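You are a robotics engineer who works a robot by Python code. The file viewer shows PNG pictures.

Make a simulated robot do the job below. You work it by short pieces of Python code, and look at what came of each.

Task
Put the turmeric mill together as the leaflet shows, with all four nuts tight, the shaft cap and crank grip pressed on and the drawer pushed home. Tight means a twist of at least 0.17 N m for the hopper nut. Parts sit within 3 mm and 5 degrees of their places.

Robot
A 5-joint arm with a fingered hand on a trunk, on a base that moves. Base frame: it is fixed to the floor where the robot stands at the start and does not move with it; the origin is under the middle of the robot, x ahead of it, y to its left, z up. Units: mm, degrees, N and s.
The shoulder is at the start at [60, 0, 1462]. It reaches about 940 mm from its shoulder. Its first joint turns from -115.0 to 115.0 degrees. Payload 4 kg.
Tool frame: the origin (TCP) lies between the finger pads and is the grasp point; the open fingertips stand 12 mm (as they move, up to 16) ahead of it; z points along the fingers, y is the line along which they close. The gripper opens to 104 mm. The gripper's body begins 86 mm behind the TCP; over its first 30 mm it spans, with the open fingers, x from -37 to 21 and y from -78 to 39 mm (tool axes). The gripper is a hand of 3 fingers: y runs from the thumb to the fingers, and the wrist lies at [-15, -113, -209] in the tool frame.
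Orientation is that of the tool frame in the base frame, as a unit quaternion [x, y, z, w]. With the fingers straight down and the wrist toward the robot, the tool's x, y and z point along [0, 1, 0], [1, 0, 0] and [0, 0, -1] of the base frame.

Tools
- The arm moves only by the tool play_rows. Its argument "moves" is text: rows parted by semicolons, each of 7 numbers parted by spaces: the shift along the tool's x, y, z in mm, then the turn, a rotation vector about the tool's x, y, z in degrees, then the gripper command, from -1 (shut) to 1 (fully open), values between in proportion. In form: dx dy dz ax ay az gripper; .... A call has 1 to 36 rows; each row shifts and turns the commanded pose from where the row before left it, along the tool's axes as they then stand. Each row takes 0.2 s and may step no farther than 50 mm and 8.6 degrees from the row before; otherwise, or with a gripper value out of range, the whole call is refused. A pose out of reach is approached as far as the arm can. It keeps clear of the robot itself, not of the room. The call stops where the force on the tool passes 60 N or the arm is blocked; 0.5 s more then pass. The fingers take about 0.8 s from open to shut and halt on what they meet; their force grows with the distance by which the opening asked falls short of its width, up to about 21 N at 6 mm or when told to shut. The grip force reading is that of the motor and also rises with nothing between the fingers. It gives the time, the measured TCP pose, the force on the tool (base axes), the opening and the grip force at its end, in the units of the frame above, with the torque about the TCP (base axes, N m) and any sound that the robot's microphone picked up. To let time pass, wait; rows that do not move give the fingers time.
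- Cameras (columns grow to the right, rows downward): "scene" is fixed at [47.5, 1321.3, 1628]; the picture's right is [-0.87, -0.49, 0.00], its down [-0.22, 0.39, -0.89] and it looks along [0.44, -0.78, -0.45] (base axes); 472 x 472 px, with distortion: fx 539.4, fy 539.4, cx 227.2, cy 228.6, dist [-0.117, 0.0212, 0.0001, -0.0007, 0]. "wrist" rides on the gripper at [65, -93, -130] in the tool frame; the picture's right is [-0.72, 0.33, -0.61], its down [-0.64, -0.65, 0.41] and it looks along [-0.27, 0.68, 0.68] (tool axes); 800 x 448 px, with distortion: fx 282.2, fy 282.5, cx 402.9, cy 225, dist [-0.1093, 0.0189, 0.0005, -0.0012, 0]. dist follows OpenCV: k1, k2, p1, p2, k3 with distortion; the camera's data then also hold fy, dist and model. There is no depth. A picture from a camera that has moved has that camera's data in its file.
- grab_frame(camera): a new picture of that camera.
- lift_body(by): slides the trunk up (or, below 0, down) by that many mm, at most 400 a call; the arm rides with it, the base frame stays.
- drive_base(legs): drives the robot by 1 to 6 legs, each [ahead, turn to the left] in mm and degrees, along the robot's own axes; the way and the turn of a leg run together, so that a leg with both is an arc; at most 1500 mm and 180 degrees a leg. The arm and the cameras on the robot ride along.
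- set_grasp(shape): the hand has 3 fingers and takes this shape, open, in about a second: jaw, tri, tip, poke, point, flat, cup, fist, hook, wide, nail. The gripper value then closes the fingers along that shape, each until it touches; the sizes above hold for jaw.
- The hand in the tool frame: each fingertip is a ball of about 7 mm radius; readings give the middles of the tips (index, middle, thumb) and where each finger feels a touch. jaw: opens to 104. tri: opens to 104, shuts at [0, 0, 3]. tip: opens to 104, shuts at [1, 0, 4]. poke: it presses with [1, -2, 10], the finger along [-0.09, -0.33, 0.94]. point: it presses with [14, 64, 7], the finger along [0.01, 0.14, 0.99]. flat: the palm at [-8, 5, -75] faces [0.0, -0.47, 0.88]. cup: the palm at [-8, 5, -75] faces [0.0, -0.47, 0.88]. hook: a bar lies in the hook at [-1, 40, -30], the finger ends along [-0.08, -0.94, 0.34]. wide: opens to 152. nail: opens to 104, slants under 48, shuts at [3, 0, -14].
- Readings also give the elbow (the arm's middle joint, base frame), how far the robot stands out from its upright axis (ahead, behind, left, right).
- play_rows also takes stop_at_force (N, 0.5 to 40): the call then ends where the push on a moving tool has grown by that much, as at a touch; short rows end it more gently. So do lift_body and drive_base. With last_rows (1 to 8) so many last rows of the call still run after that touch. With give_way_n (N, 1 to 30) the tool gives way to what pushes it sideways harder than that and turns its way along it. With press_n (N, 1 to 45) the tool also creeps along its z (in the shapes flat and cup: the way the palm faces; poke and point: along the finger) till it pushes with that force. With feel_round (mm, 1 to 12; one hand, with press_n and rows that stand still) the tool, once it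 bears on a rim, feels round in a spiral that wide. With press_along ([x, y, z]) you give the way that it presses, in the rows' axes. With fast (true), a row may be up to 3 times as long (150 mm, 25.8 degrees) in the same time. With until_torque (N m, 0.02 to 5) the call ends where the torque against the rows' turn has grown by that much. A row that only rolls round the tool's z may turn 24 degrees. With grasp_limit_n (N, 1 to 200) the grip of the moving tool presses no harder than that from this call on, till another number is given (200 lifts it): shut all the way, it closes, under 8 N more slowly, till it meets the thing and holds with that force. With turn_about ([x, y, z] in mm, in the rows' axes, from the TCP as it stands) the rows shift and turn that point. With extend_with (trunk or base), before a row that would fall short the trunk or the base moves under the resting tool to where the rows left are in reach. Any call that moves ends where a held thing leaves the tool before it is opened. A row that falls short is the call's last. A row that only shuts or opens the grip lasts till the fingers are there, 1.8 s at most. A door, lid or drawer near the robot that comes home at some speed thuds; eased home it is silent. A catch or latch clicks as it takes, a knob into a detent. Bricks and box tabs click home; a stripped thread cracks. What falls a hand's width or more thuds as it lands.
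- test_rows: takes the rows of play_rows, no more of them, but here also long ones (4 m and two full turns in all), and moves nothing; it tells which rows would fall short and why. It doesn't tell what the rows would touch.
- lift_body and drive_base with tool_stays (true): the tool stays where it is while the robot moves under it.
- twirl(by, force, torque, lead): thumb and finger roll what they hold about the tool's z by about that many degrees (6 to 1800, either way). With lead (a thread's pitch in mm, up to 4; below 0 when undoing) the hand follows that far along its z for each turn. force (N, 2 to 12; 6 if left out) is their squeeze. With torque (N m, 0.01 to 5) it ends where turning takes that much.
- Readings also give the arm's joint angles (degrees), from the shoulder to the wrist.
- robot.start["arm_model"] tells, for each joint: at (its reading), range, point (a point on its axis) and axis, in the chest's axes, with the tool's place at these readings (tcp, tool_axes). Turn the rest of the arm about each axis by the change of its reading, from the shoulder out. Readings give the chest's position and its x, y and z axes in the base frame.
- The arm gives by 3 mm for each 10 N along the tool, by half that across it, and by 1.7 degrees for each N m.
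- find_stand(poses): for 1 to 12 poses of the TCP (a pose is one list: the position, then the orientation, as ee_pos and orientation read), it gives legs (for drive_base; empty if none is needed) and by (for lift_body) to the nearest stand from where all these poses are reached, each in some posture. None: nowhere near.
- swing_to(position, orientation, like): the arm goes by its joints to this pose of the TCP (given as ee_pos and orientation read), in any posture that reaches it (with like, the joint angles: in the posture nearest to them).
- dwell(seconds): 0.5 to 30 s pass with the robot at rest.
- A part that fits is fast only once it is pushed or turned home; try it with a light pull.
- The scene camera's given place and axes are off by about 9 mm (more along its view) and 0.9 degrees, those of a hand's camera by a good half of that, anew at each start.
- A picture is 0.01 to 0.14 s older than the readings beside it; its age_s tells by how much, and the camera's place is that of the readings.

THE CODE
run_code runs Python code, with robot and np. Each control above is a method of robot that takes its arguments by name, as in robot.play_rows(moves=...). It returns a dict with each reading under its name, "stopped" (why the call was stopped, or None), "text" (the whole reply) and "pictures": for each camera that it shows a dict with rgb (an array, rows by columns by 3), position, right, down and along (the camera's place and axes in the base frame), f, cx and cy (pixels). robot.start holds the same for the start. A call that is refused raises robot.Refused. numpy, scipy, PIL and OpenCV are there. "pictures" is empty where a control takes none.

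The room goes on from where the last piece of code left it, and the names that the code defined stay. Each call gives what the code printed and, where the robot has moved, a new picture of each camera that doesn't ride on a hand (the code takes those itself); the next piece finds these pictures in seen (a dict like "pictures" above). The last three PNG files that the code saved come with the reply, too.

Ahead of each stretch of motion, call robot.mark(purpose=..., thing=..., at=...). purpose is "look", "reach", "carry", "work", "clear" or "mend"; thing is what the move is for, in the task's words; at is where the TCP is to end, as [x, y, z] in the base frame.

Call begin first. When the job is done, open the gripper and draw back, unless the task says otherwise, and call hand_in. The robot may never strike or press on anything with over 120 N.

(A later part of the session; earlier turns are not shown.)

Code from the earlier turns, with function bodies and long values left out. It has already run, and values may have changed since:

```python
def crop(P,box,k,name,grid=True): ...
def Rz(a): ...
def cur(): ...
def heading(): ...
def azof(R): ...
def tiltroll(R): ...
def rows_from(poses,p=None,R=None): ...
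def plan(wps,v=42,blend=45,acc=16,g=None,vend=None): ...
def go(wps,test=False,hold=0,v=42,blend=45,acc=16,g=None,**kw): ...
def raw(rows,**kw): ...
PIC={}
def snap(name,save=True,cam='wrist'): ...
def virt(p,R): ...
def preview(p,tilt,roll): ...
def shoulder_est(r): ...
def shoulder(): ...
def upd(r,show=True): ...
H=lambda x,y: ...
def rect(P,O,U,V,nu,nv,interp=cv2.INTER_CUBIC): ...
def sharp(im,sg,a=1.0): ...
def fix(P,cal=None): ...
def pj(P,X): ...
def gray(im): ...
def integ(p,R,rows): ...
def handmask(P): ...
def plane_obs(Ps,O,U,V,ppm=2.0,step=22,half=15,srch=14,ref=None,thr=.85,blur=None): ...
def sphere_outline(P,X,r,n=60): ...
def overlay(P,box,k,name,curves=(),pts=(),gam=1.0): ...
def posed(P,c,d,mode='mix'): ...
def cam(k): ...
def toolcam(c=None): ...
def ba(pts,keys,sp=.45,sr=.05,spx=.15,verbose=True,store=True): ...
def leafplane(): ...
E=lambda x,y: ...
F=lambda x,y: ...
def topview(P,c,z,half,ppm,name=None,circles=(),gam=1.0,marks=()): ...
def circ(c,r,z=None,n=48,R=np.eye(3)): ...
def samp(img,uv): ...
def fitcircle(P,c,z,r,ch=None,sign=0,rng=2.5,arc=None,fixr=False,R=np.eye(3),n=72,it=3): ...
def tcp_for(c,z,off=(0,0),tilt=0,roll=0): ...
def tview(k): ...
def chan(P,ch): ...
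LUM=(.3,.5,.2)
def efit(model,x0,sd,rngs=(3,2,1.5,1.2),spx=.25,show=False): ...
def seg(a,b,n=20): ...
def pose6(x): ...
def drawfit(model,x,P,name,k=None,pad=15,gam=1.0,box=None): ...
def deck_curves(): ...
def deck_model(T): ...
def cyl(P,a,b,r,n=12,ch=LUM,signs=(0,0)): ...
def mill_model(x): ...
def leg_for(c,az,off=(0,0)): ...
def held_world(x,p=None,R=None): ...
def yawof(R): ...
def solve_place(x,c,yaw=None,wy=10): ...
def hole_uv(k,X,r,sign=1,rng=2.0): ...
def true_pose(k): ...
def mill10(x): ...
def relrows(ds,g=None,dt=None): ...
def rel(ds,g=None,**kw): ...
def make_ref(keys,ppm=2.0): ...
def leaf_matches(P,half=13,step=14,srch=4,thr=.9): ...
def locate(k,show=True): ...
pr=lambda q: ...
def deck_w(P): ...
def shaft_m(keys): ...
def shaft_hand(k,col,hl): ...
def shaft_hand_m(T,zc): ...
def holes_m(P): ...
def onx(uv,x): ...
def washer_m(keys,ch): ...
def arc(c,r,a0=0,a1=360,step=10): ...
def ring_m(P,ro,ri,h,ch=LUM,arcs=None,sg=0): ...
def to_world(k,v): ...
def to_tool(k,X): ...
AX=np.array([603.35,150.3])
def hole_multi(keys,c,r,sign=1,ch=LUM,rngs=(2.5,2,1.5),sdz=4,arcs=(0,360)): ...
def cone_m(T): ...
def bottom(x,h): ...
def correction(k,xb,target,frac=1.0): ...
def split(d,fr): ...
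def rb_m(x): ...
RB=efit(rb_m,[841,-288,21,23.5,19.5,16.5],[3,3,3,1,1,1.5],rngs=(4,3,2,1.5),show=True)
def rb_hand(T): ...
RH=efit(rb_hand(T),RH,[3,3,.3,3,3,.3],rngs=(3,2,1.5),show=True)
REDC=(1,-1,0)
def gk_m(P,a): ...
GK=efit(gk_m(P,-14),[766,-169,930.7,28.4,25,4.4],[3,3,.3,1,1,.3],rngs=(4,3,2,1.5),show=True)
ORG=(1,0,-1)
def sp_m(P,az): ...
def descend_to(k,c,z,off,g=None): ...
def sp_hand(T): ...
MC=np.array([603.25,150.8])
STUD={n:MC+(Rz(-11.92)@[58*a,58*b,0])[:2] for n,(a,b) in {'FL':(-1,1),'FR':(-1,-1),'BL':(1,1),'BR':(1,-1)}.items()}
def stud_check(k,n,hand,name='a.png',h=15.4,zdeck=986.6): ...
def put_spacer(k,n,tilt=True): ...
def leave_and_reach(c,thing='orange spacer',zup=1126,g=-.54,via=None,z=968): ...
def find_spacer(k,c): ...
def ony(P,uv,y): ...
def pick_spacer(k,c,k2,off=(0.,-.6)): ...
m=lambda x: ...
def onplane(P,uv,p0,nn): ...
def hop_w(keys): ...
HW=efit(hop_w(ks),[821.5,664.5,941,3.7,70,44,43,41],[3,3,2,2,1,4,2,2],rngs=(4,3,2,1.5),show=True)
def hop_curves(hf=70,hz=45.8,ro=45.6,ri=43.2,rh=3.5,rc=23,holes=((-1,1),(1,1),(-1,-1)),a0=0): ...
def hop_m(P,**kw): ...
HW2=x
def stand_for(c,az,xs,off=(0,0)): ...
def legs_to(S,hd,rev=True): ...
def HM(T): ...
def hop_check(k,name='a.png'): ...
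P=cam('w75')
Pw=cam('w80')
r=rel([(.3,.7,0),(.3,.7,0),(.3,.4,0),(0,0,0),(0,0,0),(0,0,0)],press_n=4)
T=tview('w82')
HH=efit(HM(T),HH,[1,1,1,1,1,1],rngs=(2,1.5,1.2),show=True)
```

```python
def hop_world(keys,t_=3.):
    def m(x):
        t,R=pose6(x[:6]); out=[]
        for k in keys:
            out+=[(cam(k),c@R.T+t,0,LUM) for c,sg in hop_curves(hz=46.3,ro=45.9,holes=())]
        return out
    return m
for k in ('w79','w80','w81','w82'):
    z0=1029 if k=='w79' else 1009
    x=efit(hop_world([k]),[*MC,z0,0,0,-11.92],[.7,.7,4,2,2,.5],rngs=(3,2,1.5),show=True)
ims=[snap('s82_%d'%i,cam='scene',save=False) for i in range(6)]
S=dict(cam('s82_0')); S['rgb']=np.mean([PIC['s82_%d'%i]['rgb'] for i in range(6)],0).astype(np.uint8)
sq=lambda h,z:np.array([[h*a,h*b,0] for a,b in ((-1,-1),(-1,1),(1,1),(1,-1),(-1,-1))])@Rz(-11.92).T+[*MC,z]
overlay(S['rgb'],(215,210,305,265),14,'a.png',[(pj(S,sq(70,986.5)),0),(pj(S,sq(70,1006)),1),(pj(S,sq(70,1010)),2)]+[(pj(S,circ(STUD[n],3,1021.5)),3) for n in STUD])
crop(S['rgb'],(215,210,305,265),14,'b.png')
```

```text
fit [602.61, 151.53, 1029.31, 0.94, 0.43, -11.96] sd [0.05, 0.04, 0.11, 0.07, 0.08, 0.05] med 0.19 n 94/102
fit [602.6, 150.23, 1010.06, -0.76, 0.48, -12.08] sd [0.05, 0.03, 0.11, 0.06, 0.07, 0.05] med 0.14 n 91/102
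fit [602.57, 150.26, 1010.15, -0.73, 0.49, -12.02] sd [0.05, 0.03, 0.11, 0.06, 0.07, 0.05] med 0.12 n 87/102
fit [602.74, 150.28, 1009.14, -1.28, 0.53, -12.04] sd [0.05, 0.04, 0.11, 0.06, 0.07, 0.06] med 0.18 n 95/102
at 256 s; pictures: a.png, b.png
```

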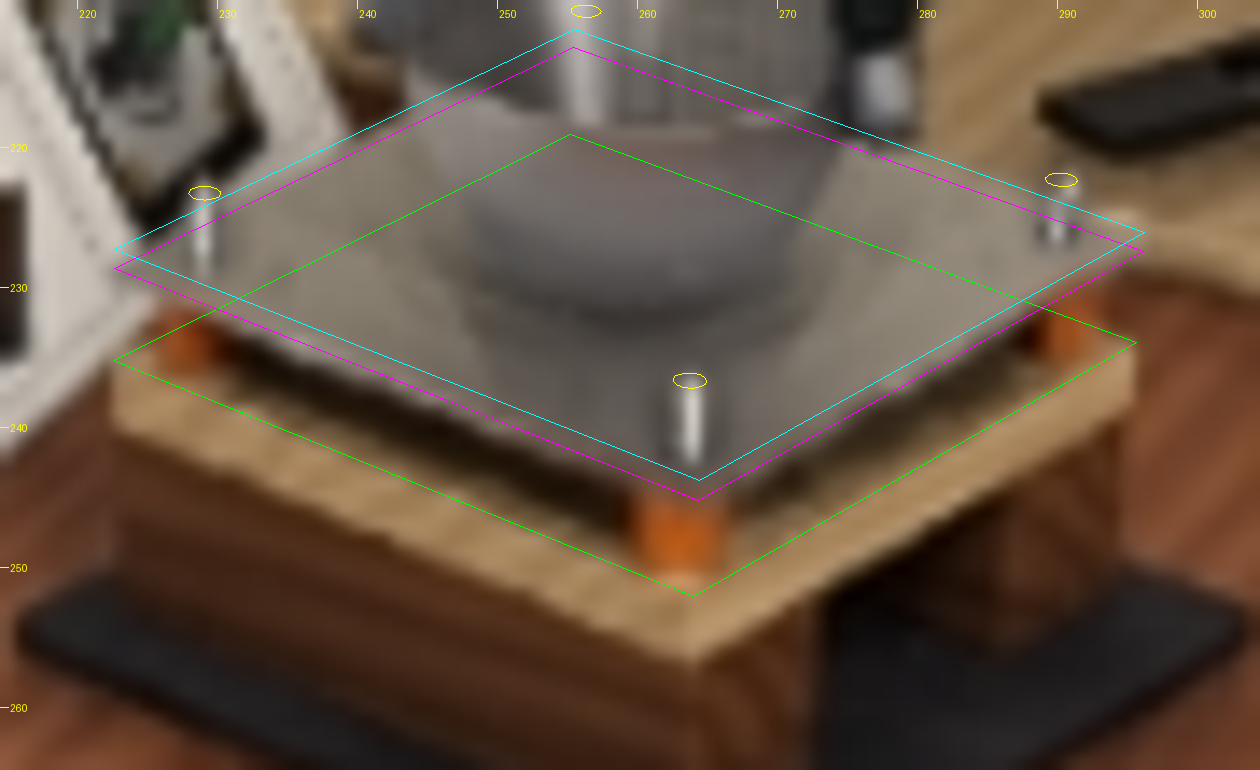

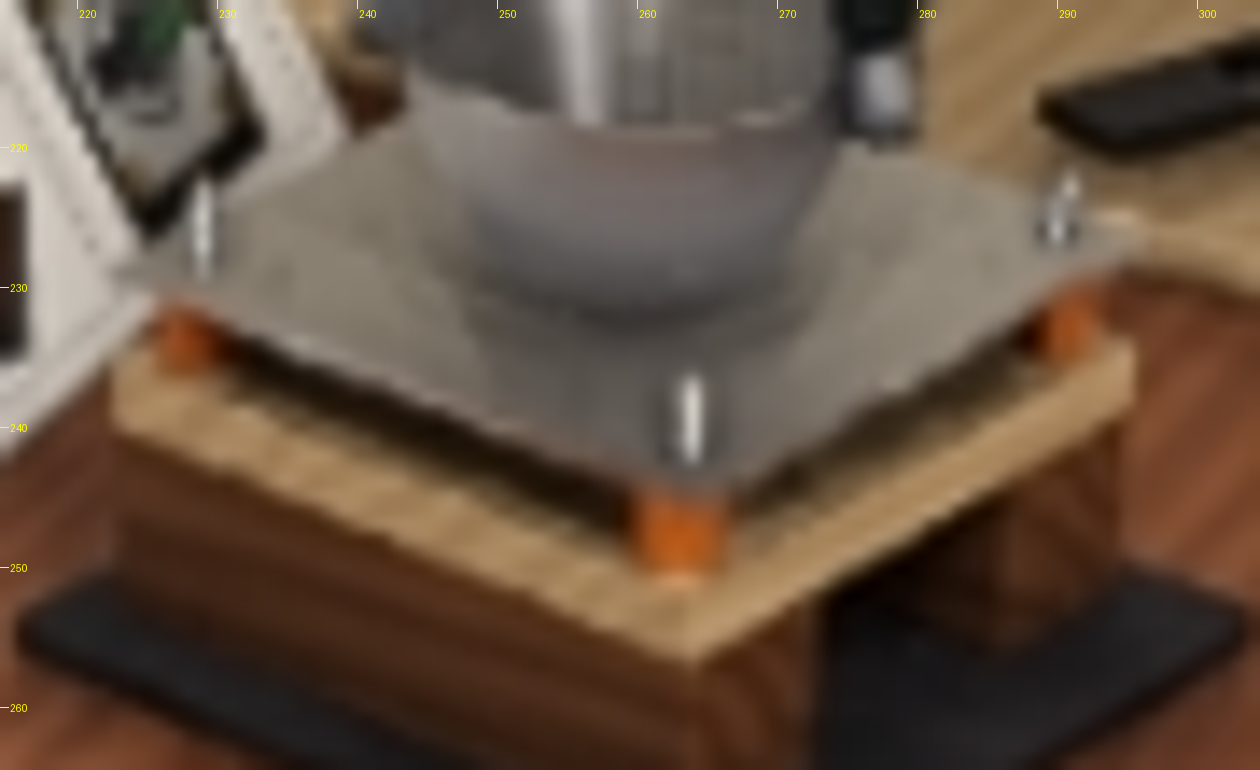

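```python
locate('w66')
def rb_top(keys):
    def m(x):
        t,R=pose6([*x[:5],0]); out=[]
        for k in keys:
            P=cam(k); a=np.degrees(np.arctan2(t[1]-P['position'][1],t[0]-P['position'][0]))
            for rr,a0,a1 in ((x[5],a-180,a+60),(x[6],a-180,a+60)):
                out.append((P,arc([0,0,0],rr,a0,a1,8)@R.T+t,0,LUM))
        return out
    return m
x=efit(rb_top(['w65','w66']),[*AX,1006,0,0,24.3,19.5],[2,2,2,2,2,1,2],rngs=(3,2,1.5),show=True)
drawfit(rb_top(['w66']),x,PIC['w66'],'a.png',pad=25,gam=.6); drawfit(rb_top(['w65']),x,PIC['w65'],'b.png',pad=25,gam=.6);drawfit(rb_top(['w70']),x,PIC['w70'],'c.png',box=(390,350,530,448),gam=.6)
```

```text
leaflet 45 med 0.04 d [-0.46, -0.29, -0.06, 0.04, 0.03, -0.08] TCP [ 533.15  102.   1001.43]
fit [605.37, 149.47, 1004.71, -0.42, 3.1, 25.64, 20.71] sd [0.21, 0.16, 0.28, 0.24, 0.37, 0.12, 0.1] med 0.24 n 105/124
at 256 s; pictures: a.png, b.png, c.png
```

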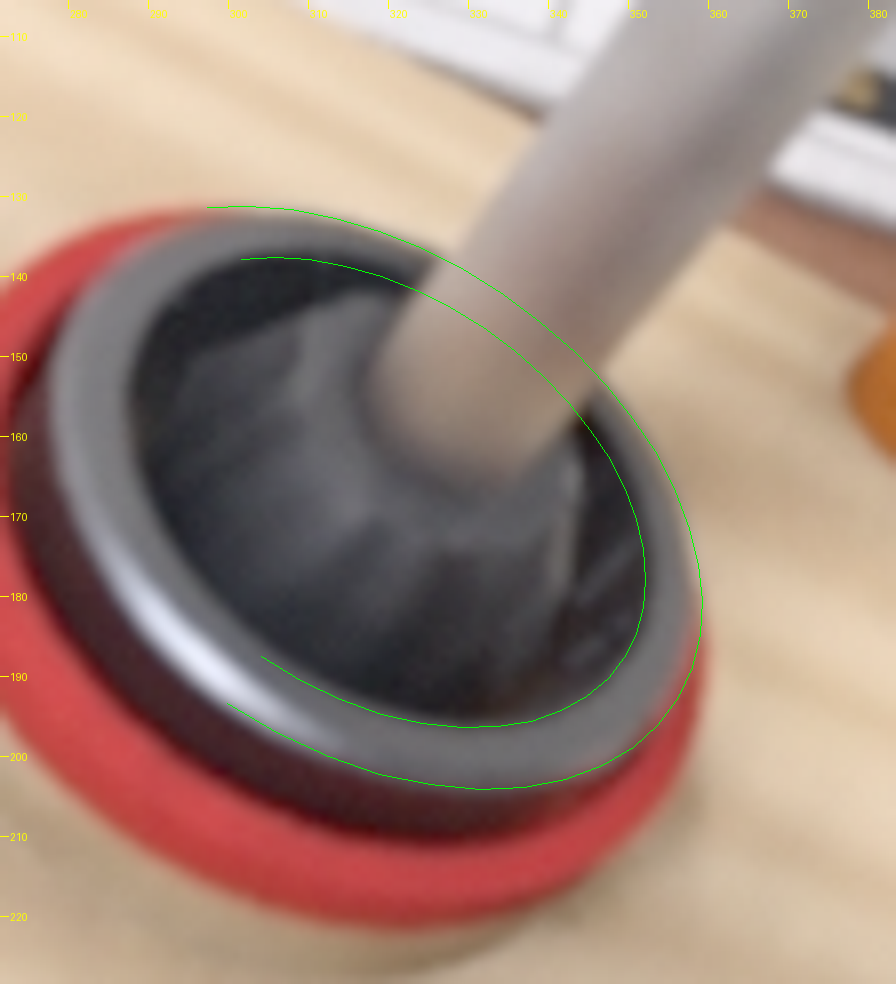

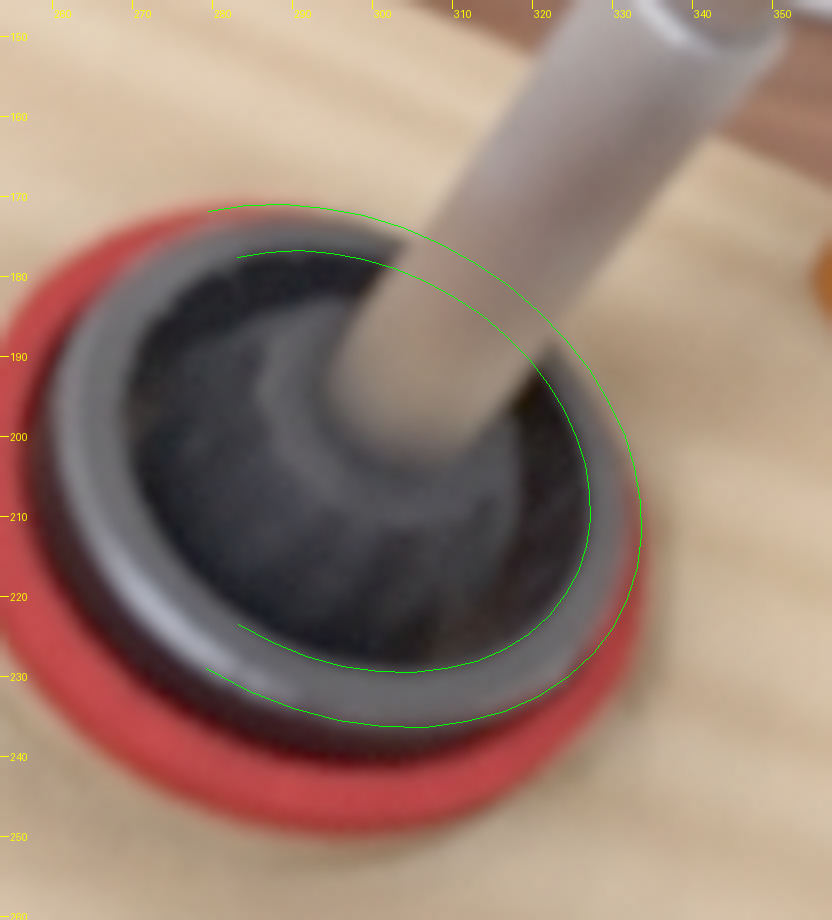

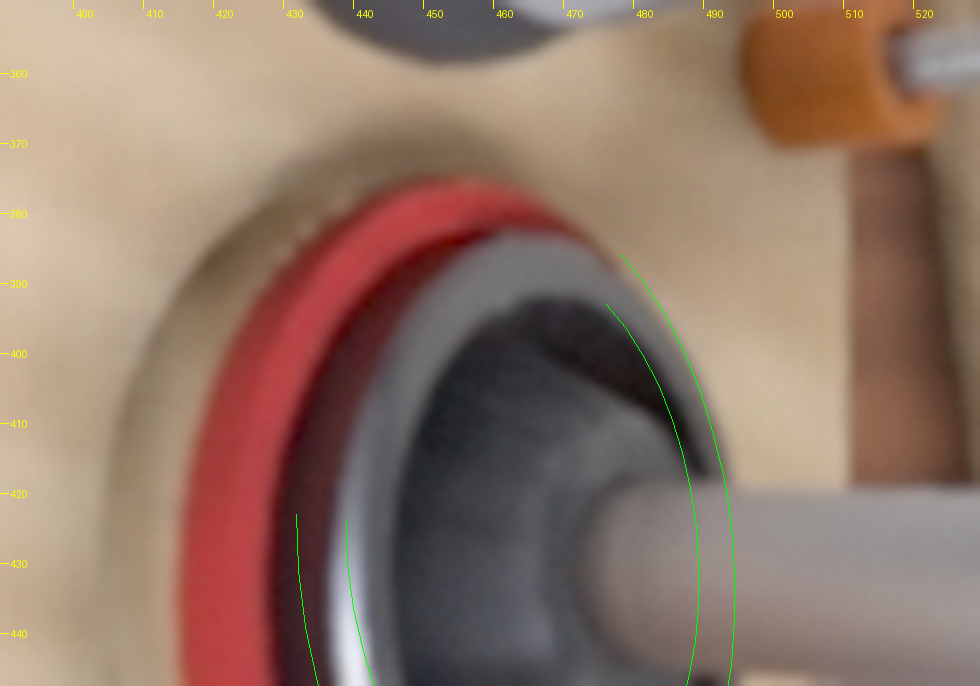

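```python
def rb_top(keys):
    def m(x):
        t,R=pose6([*x[:5],0]); out=[]
        for k in keys:
            P=cam(k); a=np.degrees(np.arctan2(t[1]-P['position'][1],t[0]-P['position'][0]))
            out.append((P,arc([0,0,0],x[6],a+25,a+335,8)@R.T+t,1,LUM))
            out.append((P,arc([0,0,0],x[5],a+120,a+240,8)@R.T+t,-1,LUM))
            out.append((P,arc([0,0,0],x[5],a-110,a+110,8)@R.T+t,1,REDC))
        return out
    return m
x=efit(rb_top(['w65','w66','w69','w70']),[*AX,1006,0,0,24.3,20],[2,2,2,2,2,1,2],rngs=(3,2,1.5),show=True)
drawfit(rb_top(['w66']),x,PIC['w66'],'a.png',pad=25,gam=.6); drawfit(rb_top(['w70']),x,PIC['w70'],'c.png',box=(390,350,530,448),gam=.6)
Pw=cam('w82'); overlay(PIC['w82'],(315,250,425,370),8,'b.png',[(pj(Pw,circ(x[:2],r_,x[2])),i) for i,r_ in enumerate((x[6],x[5]))],gam=.5)
```

```text
fit [602.98, 150.31, 1007.28, -1.27, -0.71, 23.74, 20.22] sd [0.05, 0.05, 0.08, 0.17, 0.17, 0.04, 0.04] med 0.27 n 189/332
at 256 s; pictures: a.png, c.png, b.png
```

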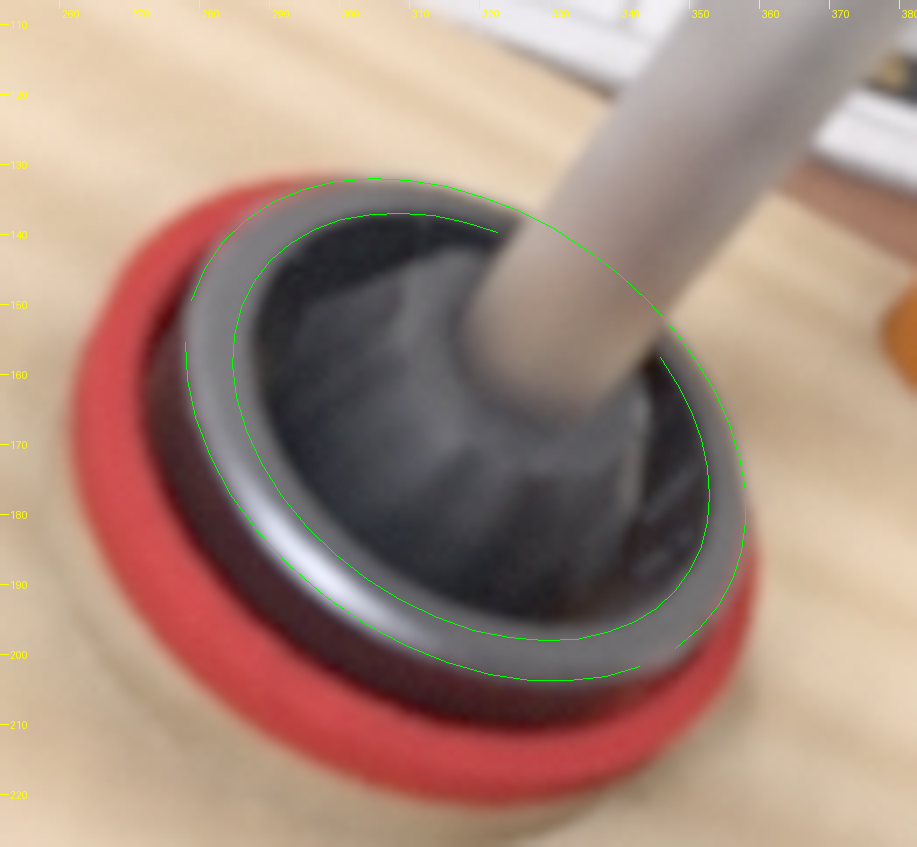

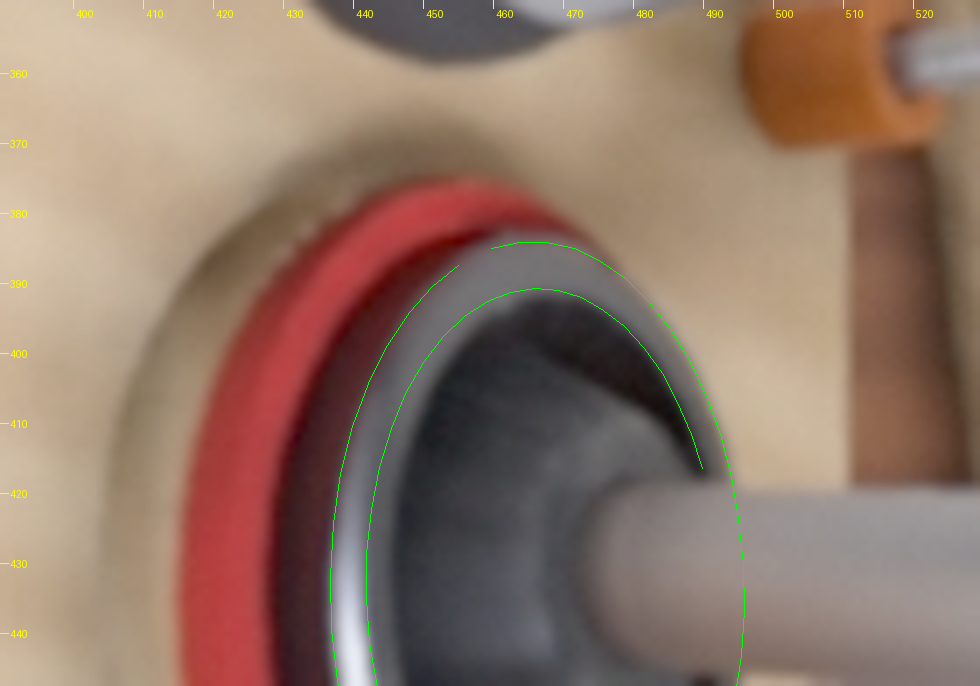

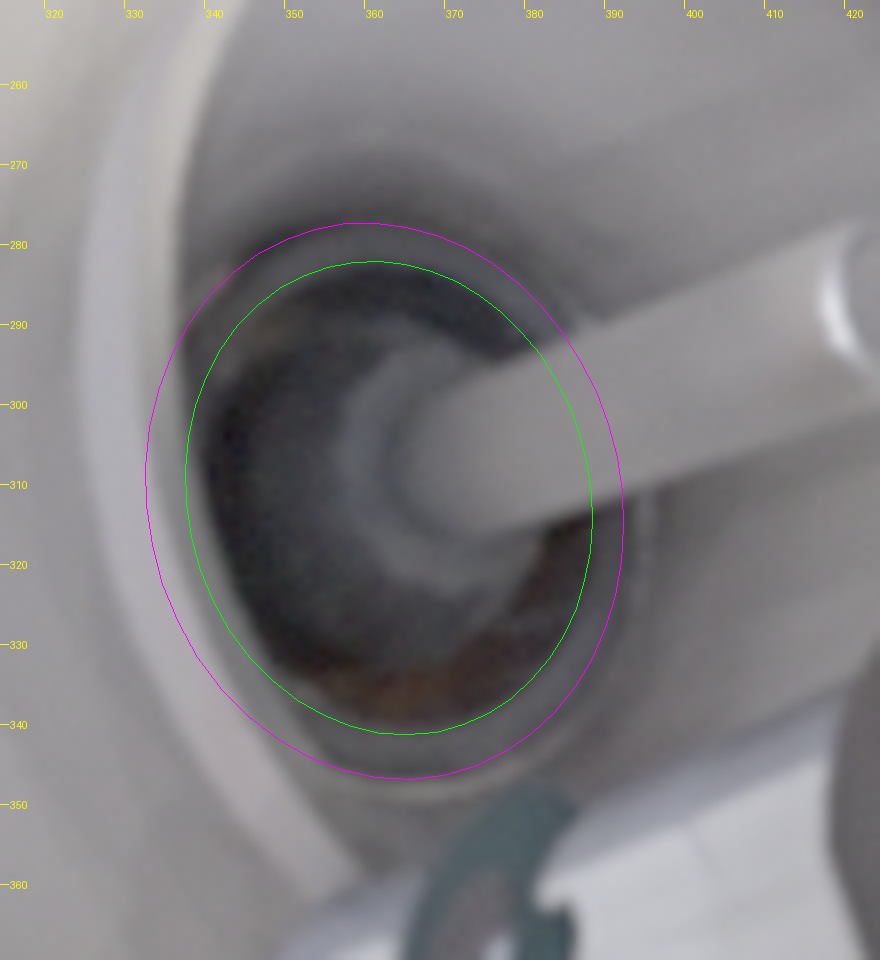

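```python
def sp_on(keys):
    def m(x):
        out=[]
        for k in keys:
            P=cam(k); c=np.array(x[:3]); a=np.degrees(np.arctan2(c[1]-P['position'][1],c[0]-P['position'][0]))
            out+=[(P,arc(c,x[3],a-85,a-30,8),-1,ORG),(P,arc(c,x[3],a+30,a+85,8),-1,ORG),(P,arc(c-[0,0,x[4]],x[3],a+105,a+255,10),-1,ORG)]+cyl(P,c-[0,0,x[4]-2],c-[0,0,2],x[3],8,ORG)
        return out
    return m
ims=[]
for n,ks in dict(BR=['w65','w66','w69','w70'],BL=['w73','w74'],FR=['w73','w74','w78']).items():
    x=efit(sp_on(ks),[*STUD[n],1002,7.9,15.4],[1,1,3,.1,1],rngs=(3,2,1.5),show=True)
    drawfit(sp_on(ks[1:2]),x,PIC[ks[1]],n+'.png',pad=12)
```

```text
fit [647.58, 82.44, 1003.17, 7.73, 15.67] sd [0.05, 0.07, 0.09, 0.03, 0.11] med 0.23 n 169/184
fit [672.36, 195.54, 1003.27, 7.39, 16.17] sd [0.38, 0.28, 0.32, 0.05, 0.15] med 0.17 n 92/92
fit [534.54, 105.83, 1002.33, 7.93, 15.09] sd [0.05, 0.12, 0.14, 0.04, 0.17] med 0.22 n 99/138
at 256 s; pictures: BR.png, BL.png, FR.png
```

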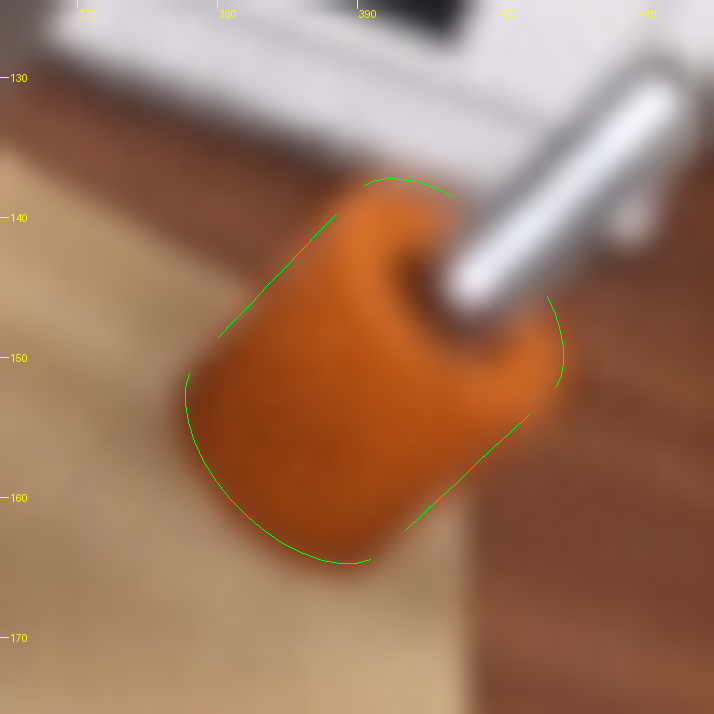

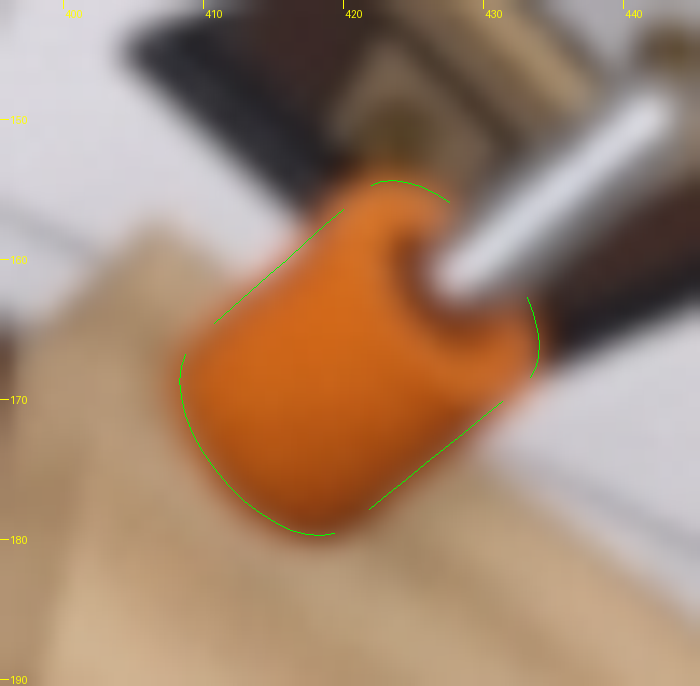

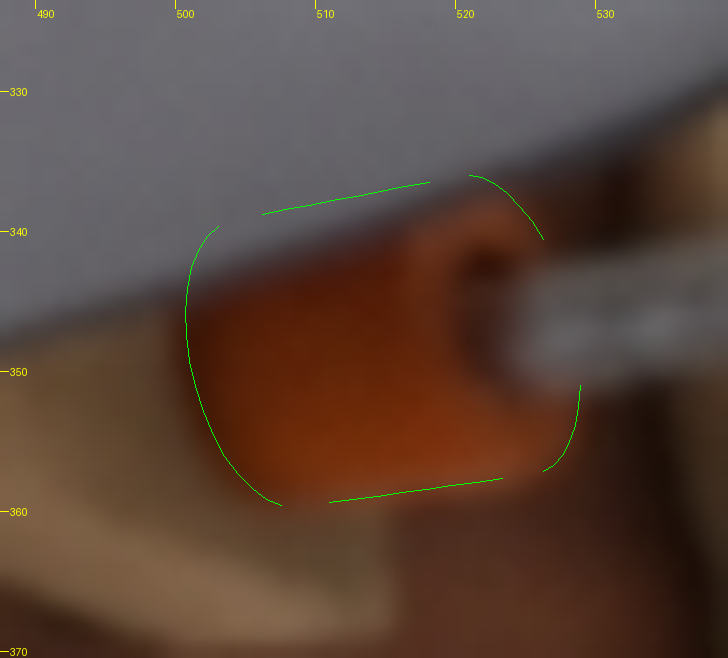

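```python
r=raw([[0,0,0,0,0,0,.45]]*7,press_n=9,give_way_n=1.5)
snap('w83',save=True); locate('w83')
x=efit(hop_world(['w83']),[*MC,1008,0,0,-11.92],[.7,.7,4,2,2,.5],rngs=(3,2,1.5),show=True)
```

```text
t 257.9 p [ 605.   152.2 1051.9] az/tilt/roll 3.6 -0.2 0.1 F [-0.6, 0.7, 6.1] T [-0.04, 0.1, -0.04] w 84.5 gf 21.3 | stopped: None
    mean force: [-0.28, 0.6, 5.04]
    touch: [[6.0, 44.1, 3.0], [-11.4, 43.9, 4.5], [1.4, -44.0, 1.0]]
    joints allow a turn about the tool's z of: [0.0, 0.0]
leaflet 275 med 0.03 d [-0.09, -0.47, 0.16, 0.04, 0.03, 0.05] TCP [ 604.51  152.46 1051.92]
fit [602.72, 150.38, 1008.99, -1.43, 0.61, -12.17] sd [0.06, 0.04, 0.11, 0.06, 0.07, 0.06] med 0.22 n 97/102
at 258 s; pictures: scene, w83.png
```

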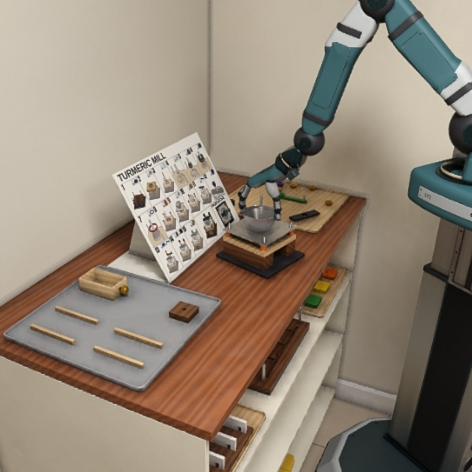

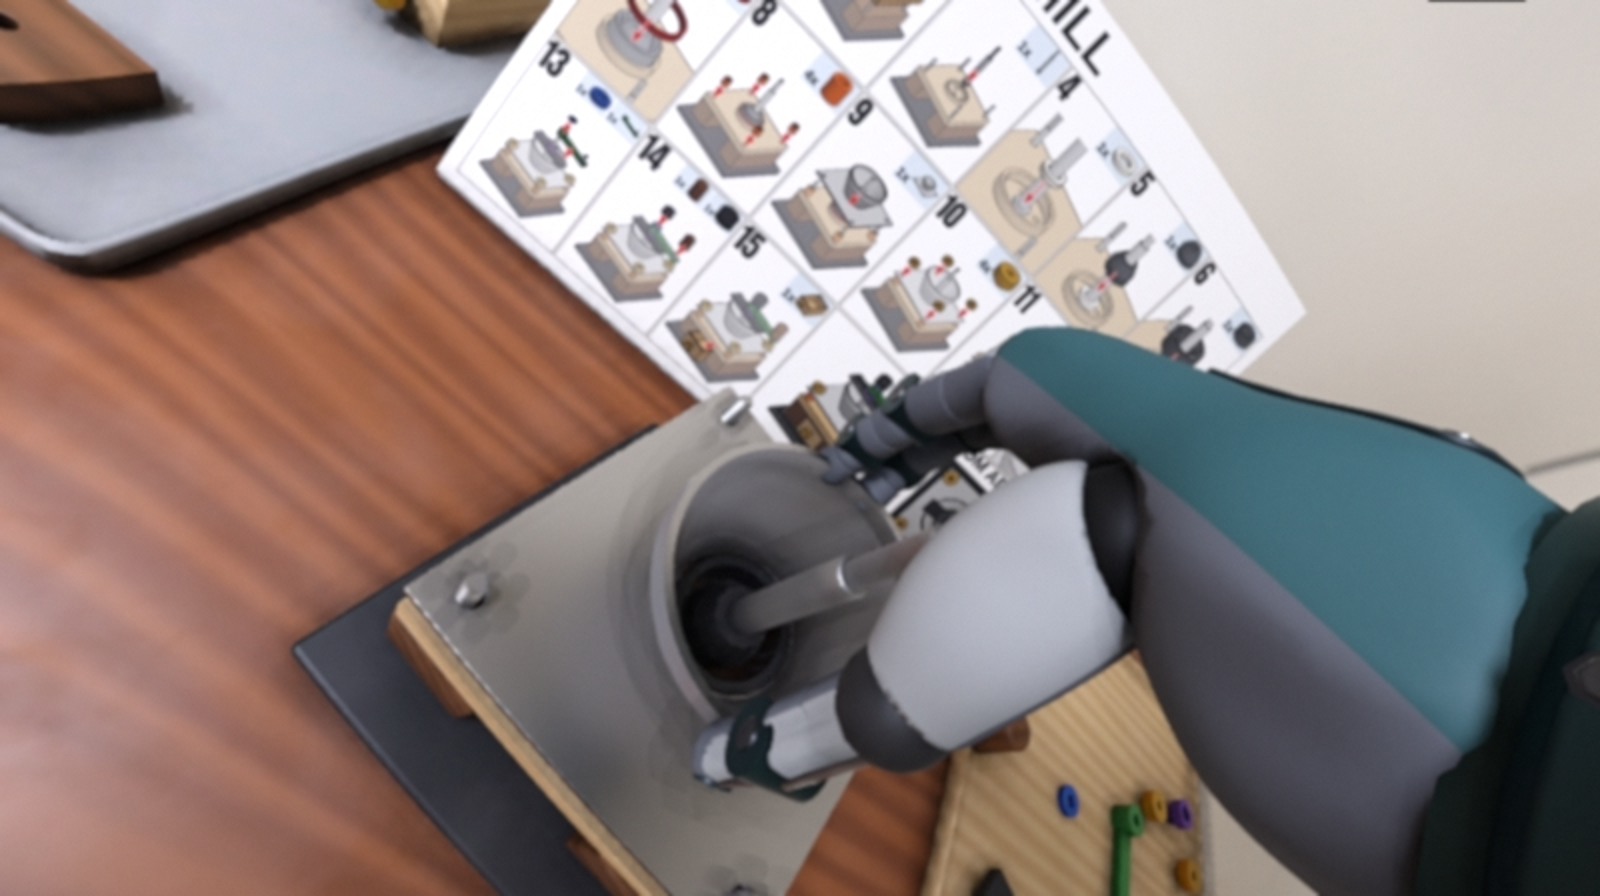

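```python
def gk_top(keys):
    def m(x):
        t,R=pose6([*x[:5],0]); out=[]
        for k in keys:
            P=cam(k); a=np.degrees(np.arctan2(t[1]-P['position'][1],t[0]-P['position'][0]))
            out.append((P,arc([0,0,-x[7]],x[5],a+100,a+260,8)@R.T+t,-1,REDC))
            out.append((P,arc([0,0,0],x[5],a+45,a+85,8)@R.T+t,-1,REDC)); out.append((P,arc([0,0,0],x[5],a-85,a-45,8)@R.T+t,-1,REDC))
            out.append((P,arc([0,0,0],x[6],a+100,a+260,8)@R.T+t,1,REDC))
        return out
    return m
x=efit(gk_top(['w65','w66','w69','w70']),[*AX,1000,0,0,29,25,4],[2,2,3,6,6,.5,.5,.5],rngs=(4,3,2,1.5),show=True)
drawfit(gk_top(['w66']),x,PIC['w66'],'a.png',pad=25,gam=.7); drawfit(gk_top(['w70']),x,PIC['w70'],'b.png',box=(390,350,530,448),gam=.7)
T=tview('w78'); H78=np.array([-0.6,-1.3,-44.25,0.6,-0.2,-15.1])
def hole_m(y):
    t,R=pose6(H78); a=np.degrees(np.arctan2(-T['position'][1],-T['position'][0]))+15
    return [(T,arc([y[2],y[3],-y[1]],y[0],a-70,a+70,8)@R.T+t,0,REDC),(T,arc([y[2],y[3],0],y[0],a+100,a+120,8)@R.T+t,0,REDC),(T,arc([y[2],y[3],0],y[0],a-120,a-100,8)@R.T+t,0,REDC)]
y=efit(hole_m,[25,3,0,0],[2,2,.3,.3],rngs=(3,2,1.5),show=True); drawfit(hole_m,y,PIC['w78'],'c.png')
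```

```text
fit [602.54, 150.83, 1002.3, -0.35, -1.17, 28.77, 25.21, 5.47] sd [0.04, 0.04, 0.1, 0.19, 0.19, 0.04, 0.05, 0.14] med 0.22 n 160/216
fit [24.17, 2.36, 0.04, 0.21] sd [0.14, 0.54, 0.26, 0.14] med 0.14 n 22/26
at 258 s; pictures: a.png, b.png, c.png
```

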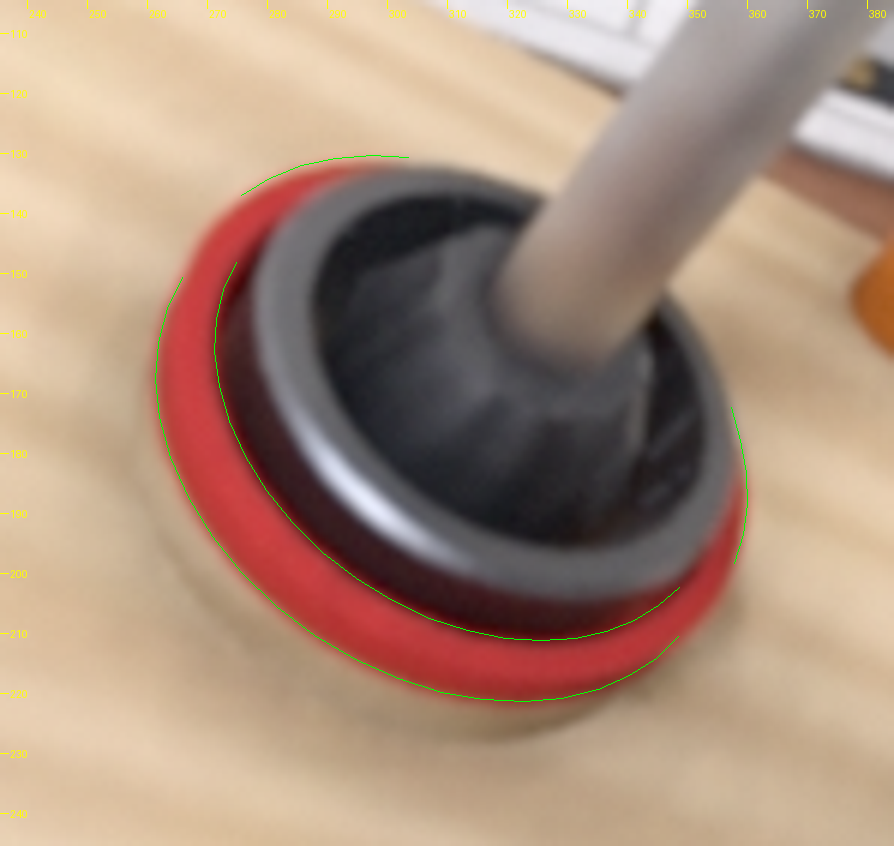

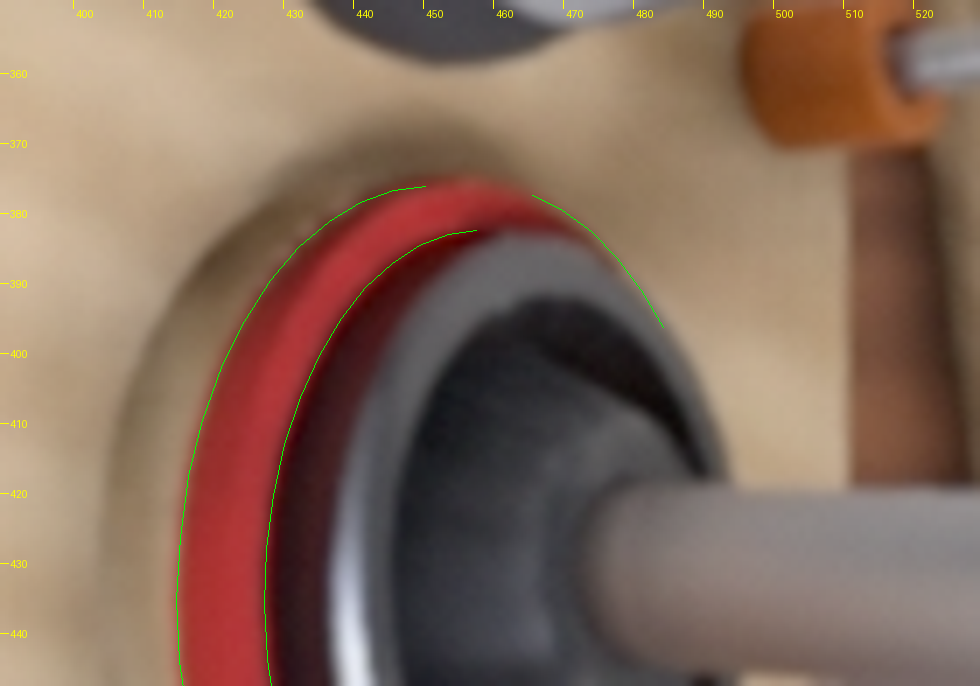

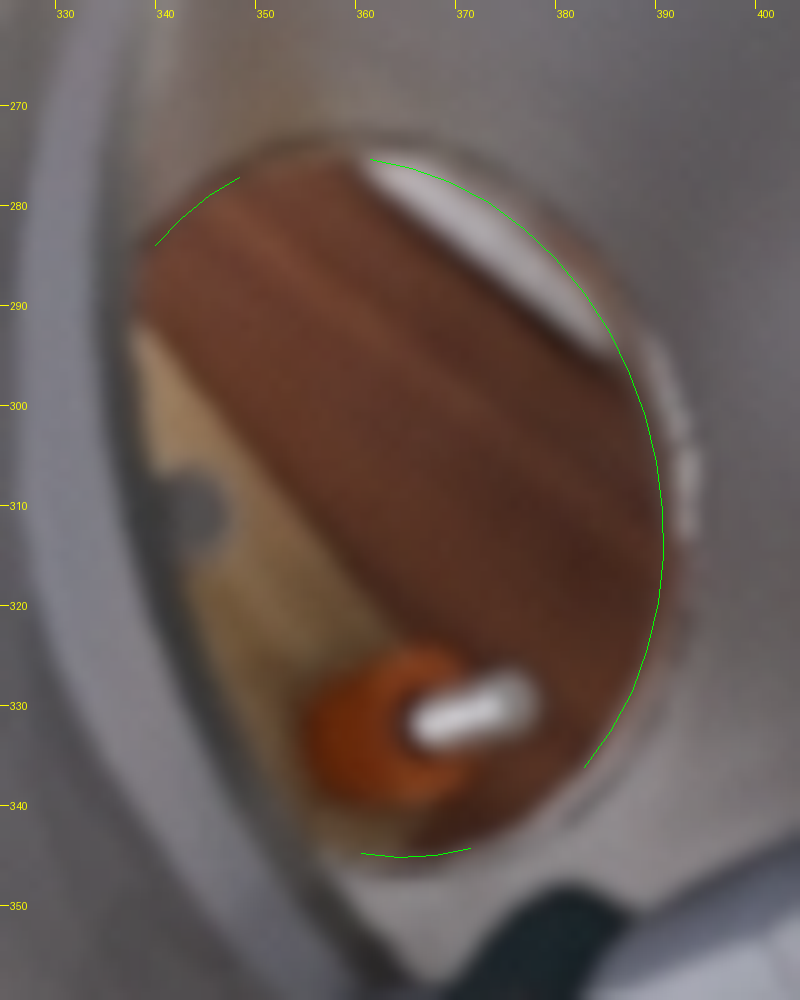

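```python
r=rel([(0,0,0)]*2+[(.45,.4,0)]*4+[(0,0,0)]*3,press_n=2.5)
snap('w84',save=False); locate('w84')
x=efit(hop_world(['w84']),[*MC,1008,0,0,-11.92],[.7,.7,4,2,2,.5],rngs=(3,2,1.5),show=True)
```

```text
t 259.9 p [ 605.9  153.8 1052.5] az/tilt/roll 3.8 -0.3 0.3 F [-3.7, -0.3, -0.6] T [-0.02, 0.08, -0.07] w 84.5 gf 20.8 | stopped: None
    mean force: [-3.41, 0.11, -0.16]
    touch: [[6.6, 44.4, 4.0], [-11.2, 43.7, 4.4], [1.3, -45.0, 1.6]]
    joints allow a turn about the tool's z of: [0.0, 0.0]
leaflet 275 med 0.03 d [-0.27, -0.22, 0.05, 0.07, 0.01, 0.01] TCP [ 605.41  153.99 1052.36]
fit [602.9, 151.33, 1008.67, 1.08, 1.11, -12.04] sd [0.06, 0.04, 0.13, 0.08, 0.1, 0.05] med 0.24 n 83/102
at 260 s; pictures: scene
```

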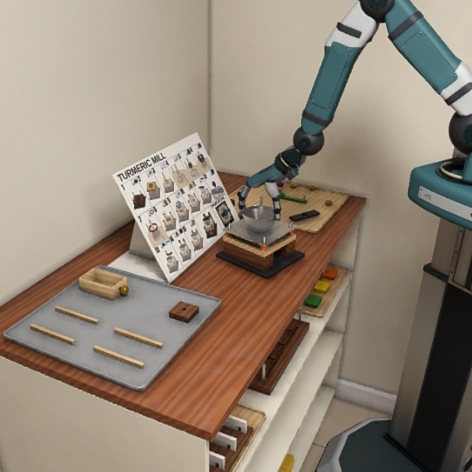

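```python
x=efit(hop_world(['w84']),[602.8,150.4,1009,-1.4,.6,-12.1],[.7,.7,4,2,2,.5],rngs=(2,1.5,1.2),show=True)
drawfit(hop_world(['w84']),x,PIC['w84'],'a.png',box=(190,180,470,448))
for i in range(6): snap('s84_%d'%i,cam='scene',save=False)
S84=np.mean([PIC['s84_%d'%i]['rgb'] for i in range(6)],0).astype(np.uint8)
overlay(S84,(215,210,305,265),14,'b.png',[(pj(S,sq(70,1006.5)),1),(pj(S,sq(70,1010)),2)])
```

```text
fit [603.14, 151.72, 1008.8, -1.38, 0.59, -12.17] sd [0.05, 0.03, 0.11, 0.06, 0.07, 0.06] med 0.16 n 95/102
at 260 s; pictures: a.png, b.png
```

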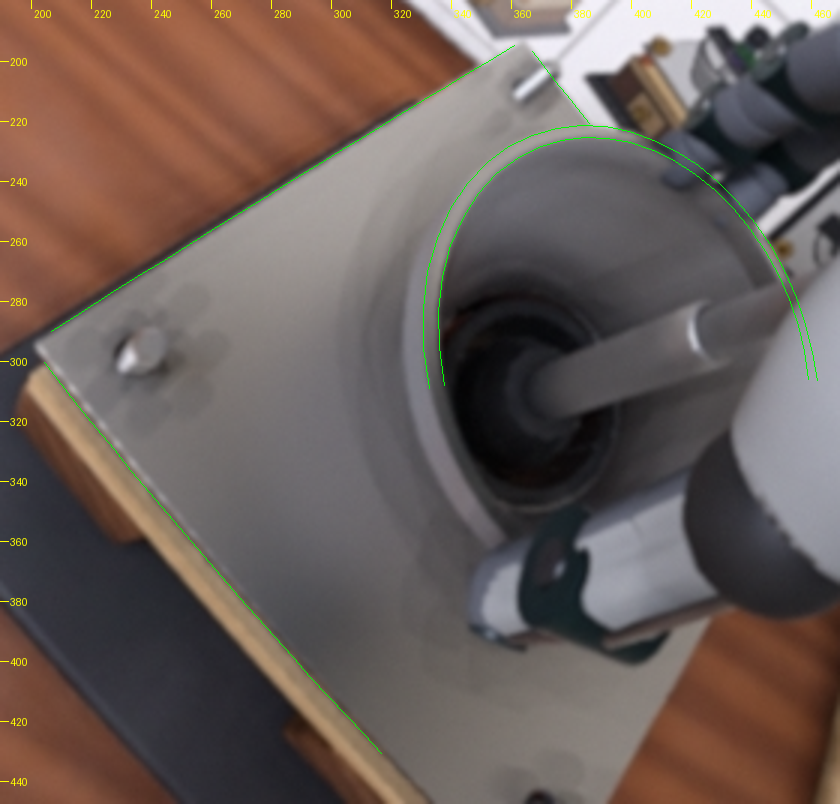

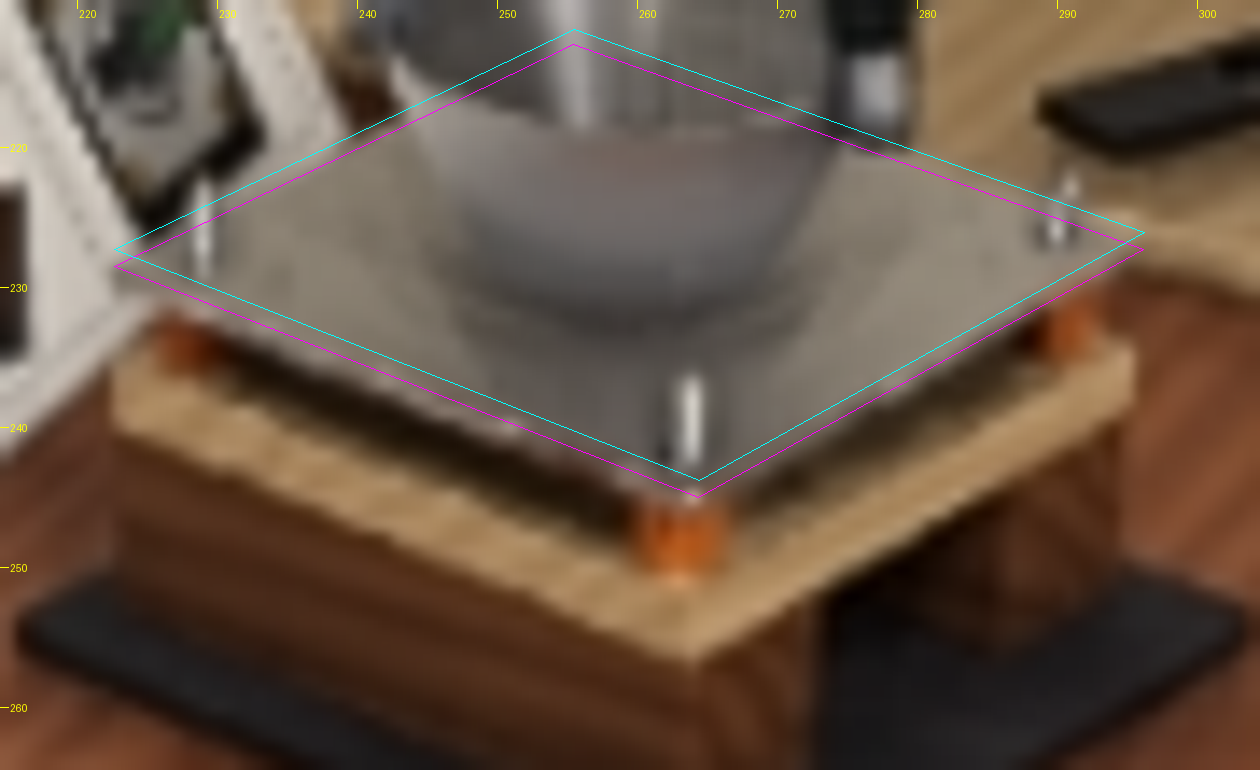

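```python
r=rel([(-.6,-.45,0)]*5+[(0,0,0)]*3,press_n=2.5)
snap('w85',save=False); locate('w85')
x=efit(hop_world(['w85']),[602.2,150.4,1008.5,-1.,.4,-12.1],[.7,.7,4,2,2,.5],rngs=(2.5,1.5,1.2),show=True)
drawfit(hop_world(['w85']),x,PIC['w85'],'a.png',box=(190,180,470,448))
```

```text
t 261.6 p [ 603.3  152.9 1051.8] az/tilt/roll 3.6 -0.1 0.1 F [-0.4, 0.1, -0.3] T [0.02, -0.03, 0.01] w 84.7 gf 21.2 | stopped: None
    mean force: [-0.37, -0.1, -1.28]
    touch: [[5.7, 43.5, 3.5], [-10.8, 44.5, 3.8], [0.9, -45.4, 0.3]]
    joints allow a turn about the tool's z of: [0.0, 0.0]
leaflet 274 med 0.03 d [0.56, -0.38, 0.01, 0.06, 0.04, 0.03] TCP [ 603.71  152.44 1050.8 ]
fit [601.86, 151.27, 1007.56, -0.1, 0.22, -12.0] sd [0.05, 0.03, 0.11, 0.06, 0.07, 0.05] med 0.13 n 86/102
at 262 s; pictures: scene, a.png
```

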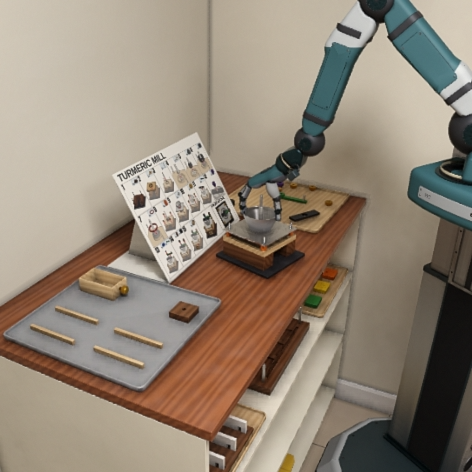

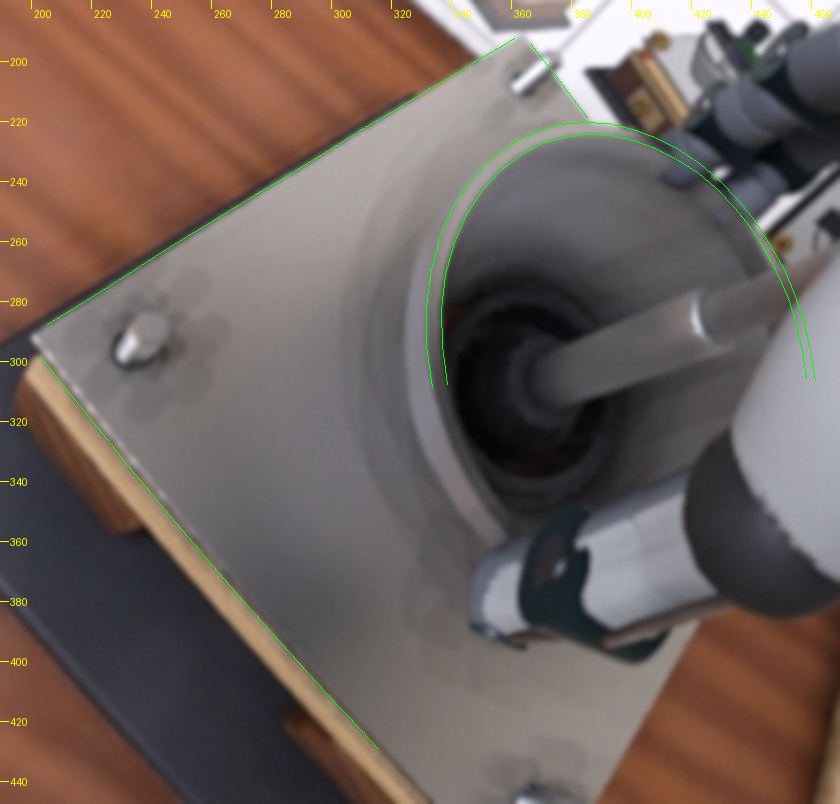

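```python
r=raw([[0,0,0,0,0,0,.45]]*6,press_n=8)
snap('w86',save=False); locate('w86')
x=efit(hop_world(['w86']),[602,151.2,1007,0,.2,-12],[.7,.7,4,2,2,.5],rngs=(2.5,1.5,1.2),show=True)
for i in range(6): snap('s86_%d'%i,cam='scene',save=False)
S86=np.mean([PIC['s86_%d'%i]['rgb'] for i in range(6)],0).astype(np.uint8)
overlay(S86,(215,210,305,265),14,'b.png',[(pj(S,sq(70,1006.5)),1)])
crop(PIC['w86'],(500,330,640,448),8,'c.png')
```

```text
t 263.1 p [ 603.4  153.  1051.3] az/tilt/roll 3.7 0.0 0.3 F [-0.9, -0.1, 3.9] T [0.05, -0.03, -0.02] w 84.7 gf 20.6 | stopped: None
    mean force: [-0.61, 0.12, 4.81]
    touch: [[5.6, 44.5, 3.8], [-11.7, 43.9, 4.4], [1.5, -45.1, 0.5]]
    joints allow a turn about the tool's z of: [0.0, 0.0]
leaflet 274 med 0.03 d [0.02, -0.69, -0.33, 0.03, 0.05, 0.0] TCP [ 603.78  152.49 1050.42]
fit [601.89, 151.31, 1007.48, -0.03, 0.33, -12.03] sd [0.05, 0.03, 0.11, 0.06, 0.07, 0.05] med 0.14 n 85/102
at 263 s; pictures: scene, b.png, c.png
```

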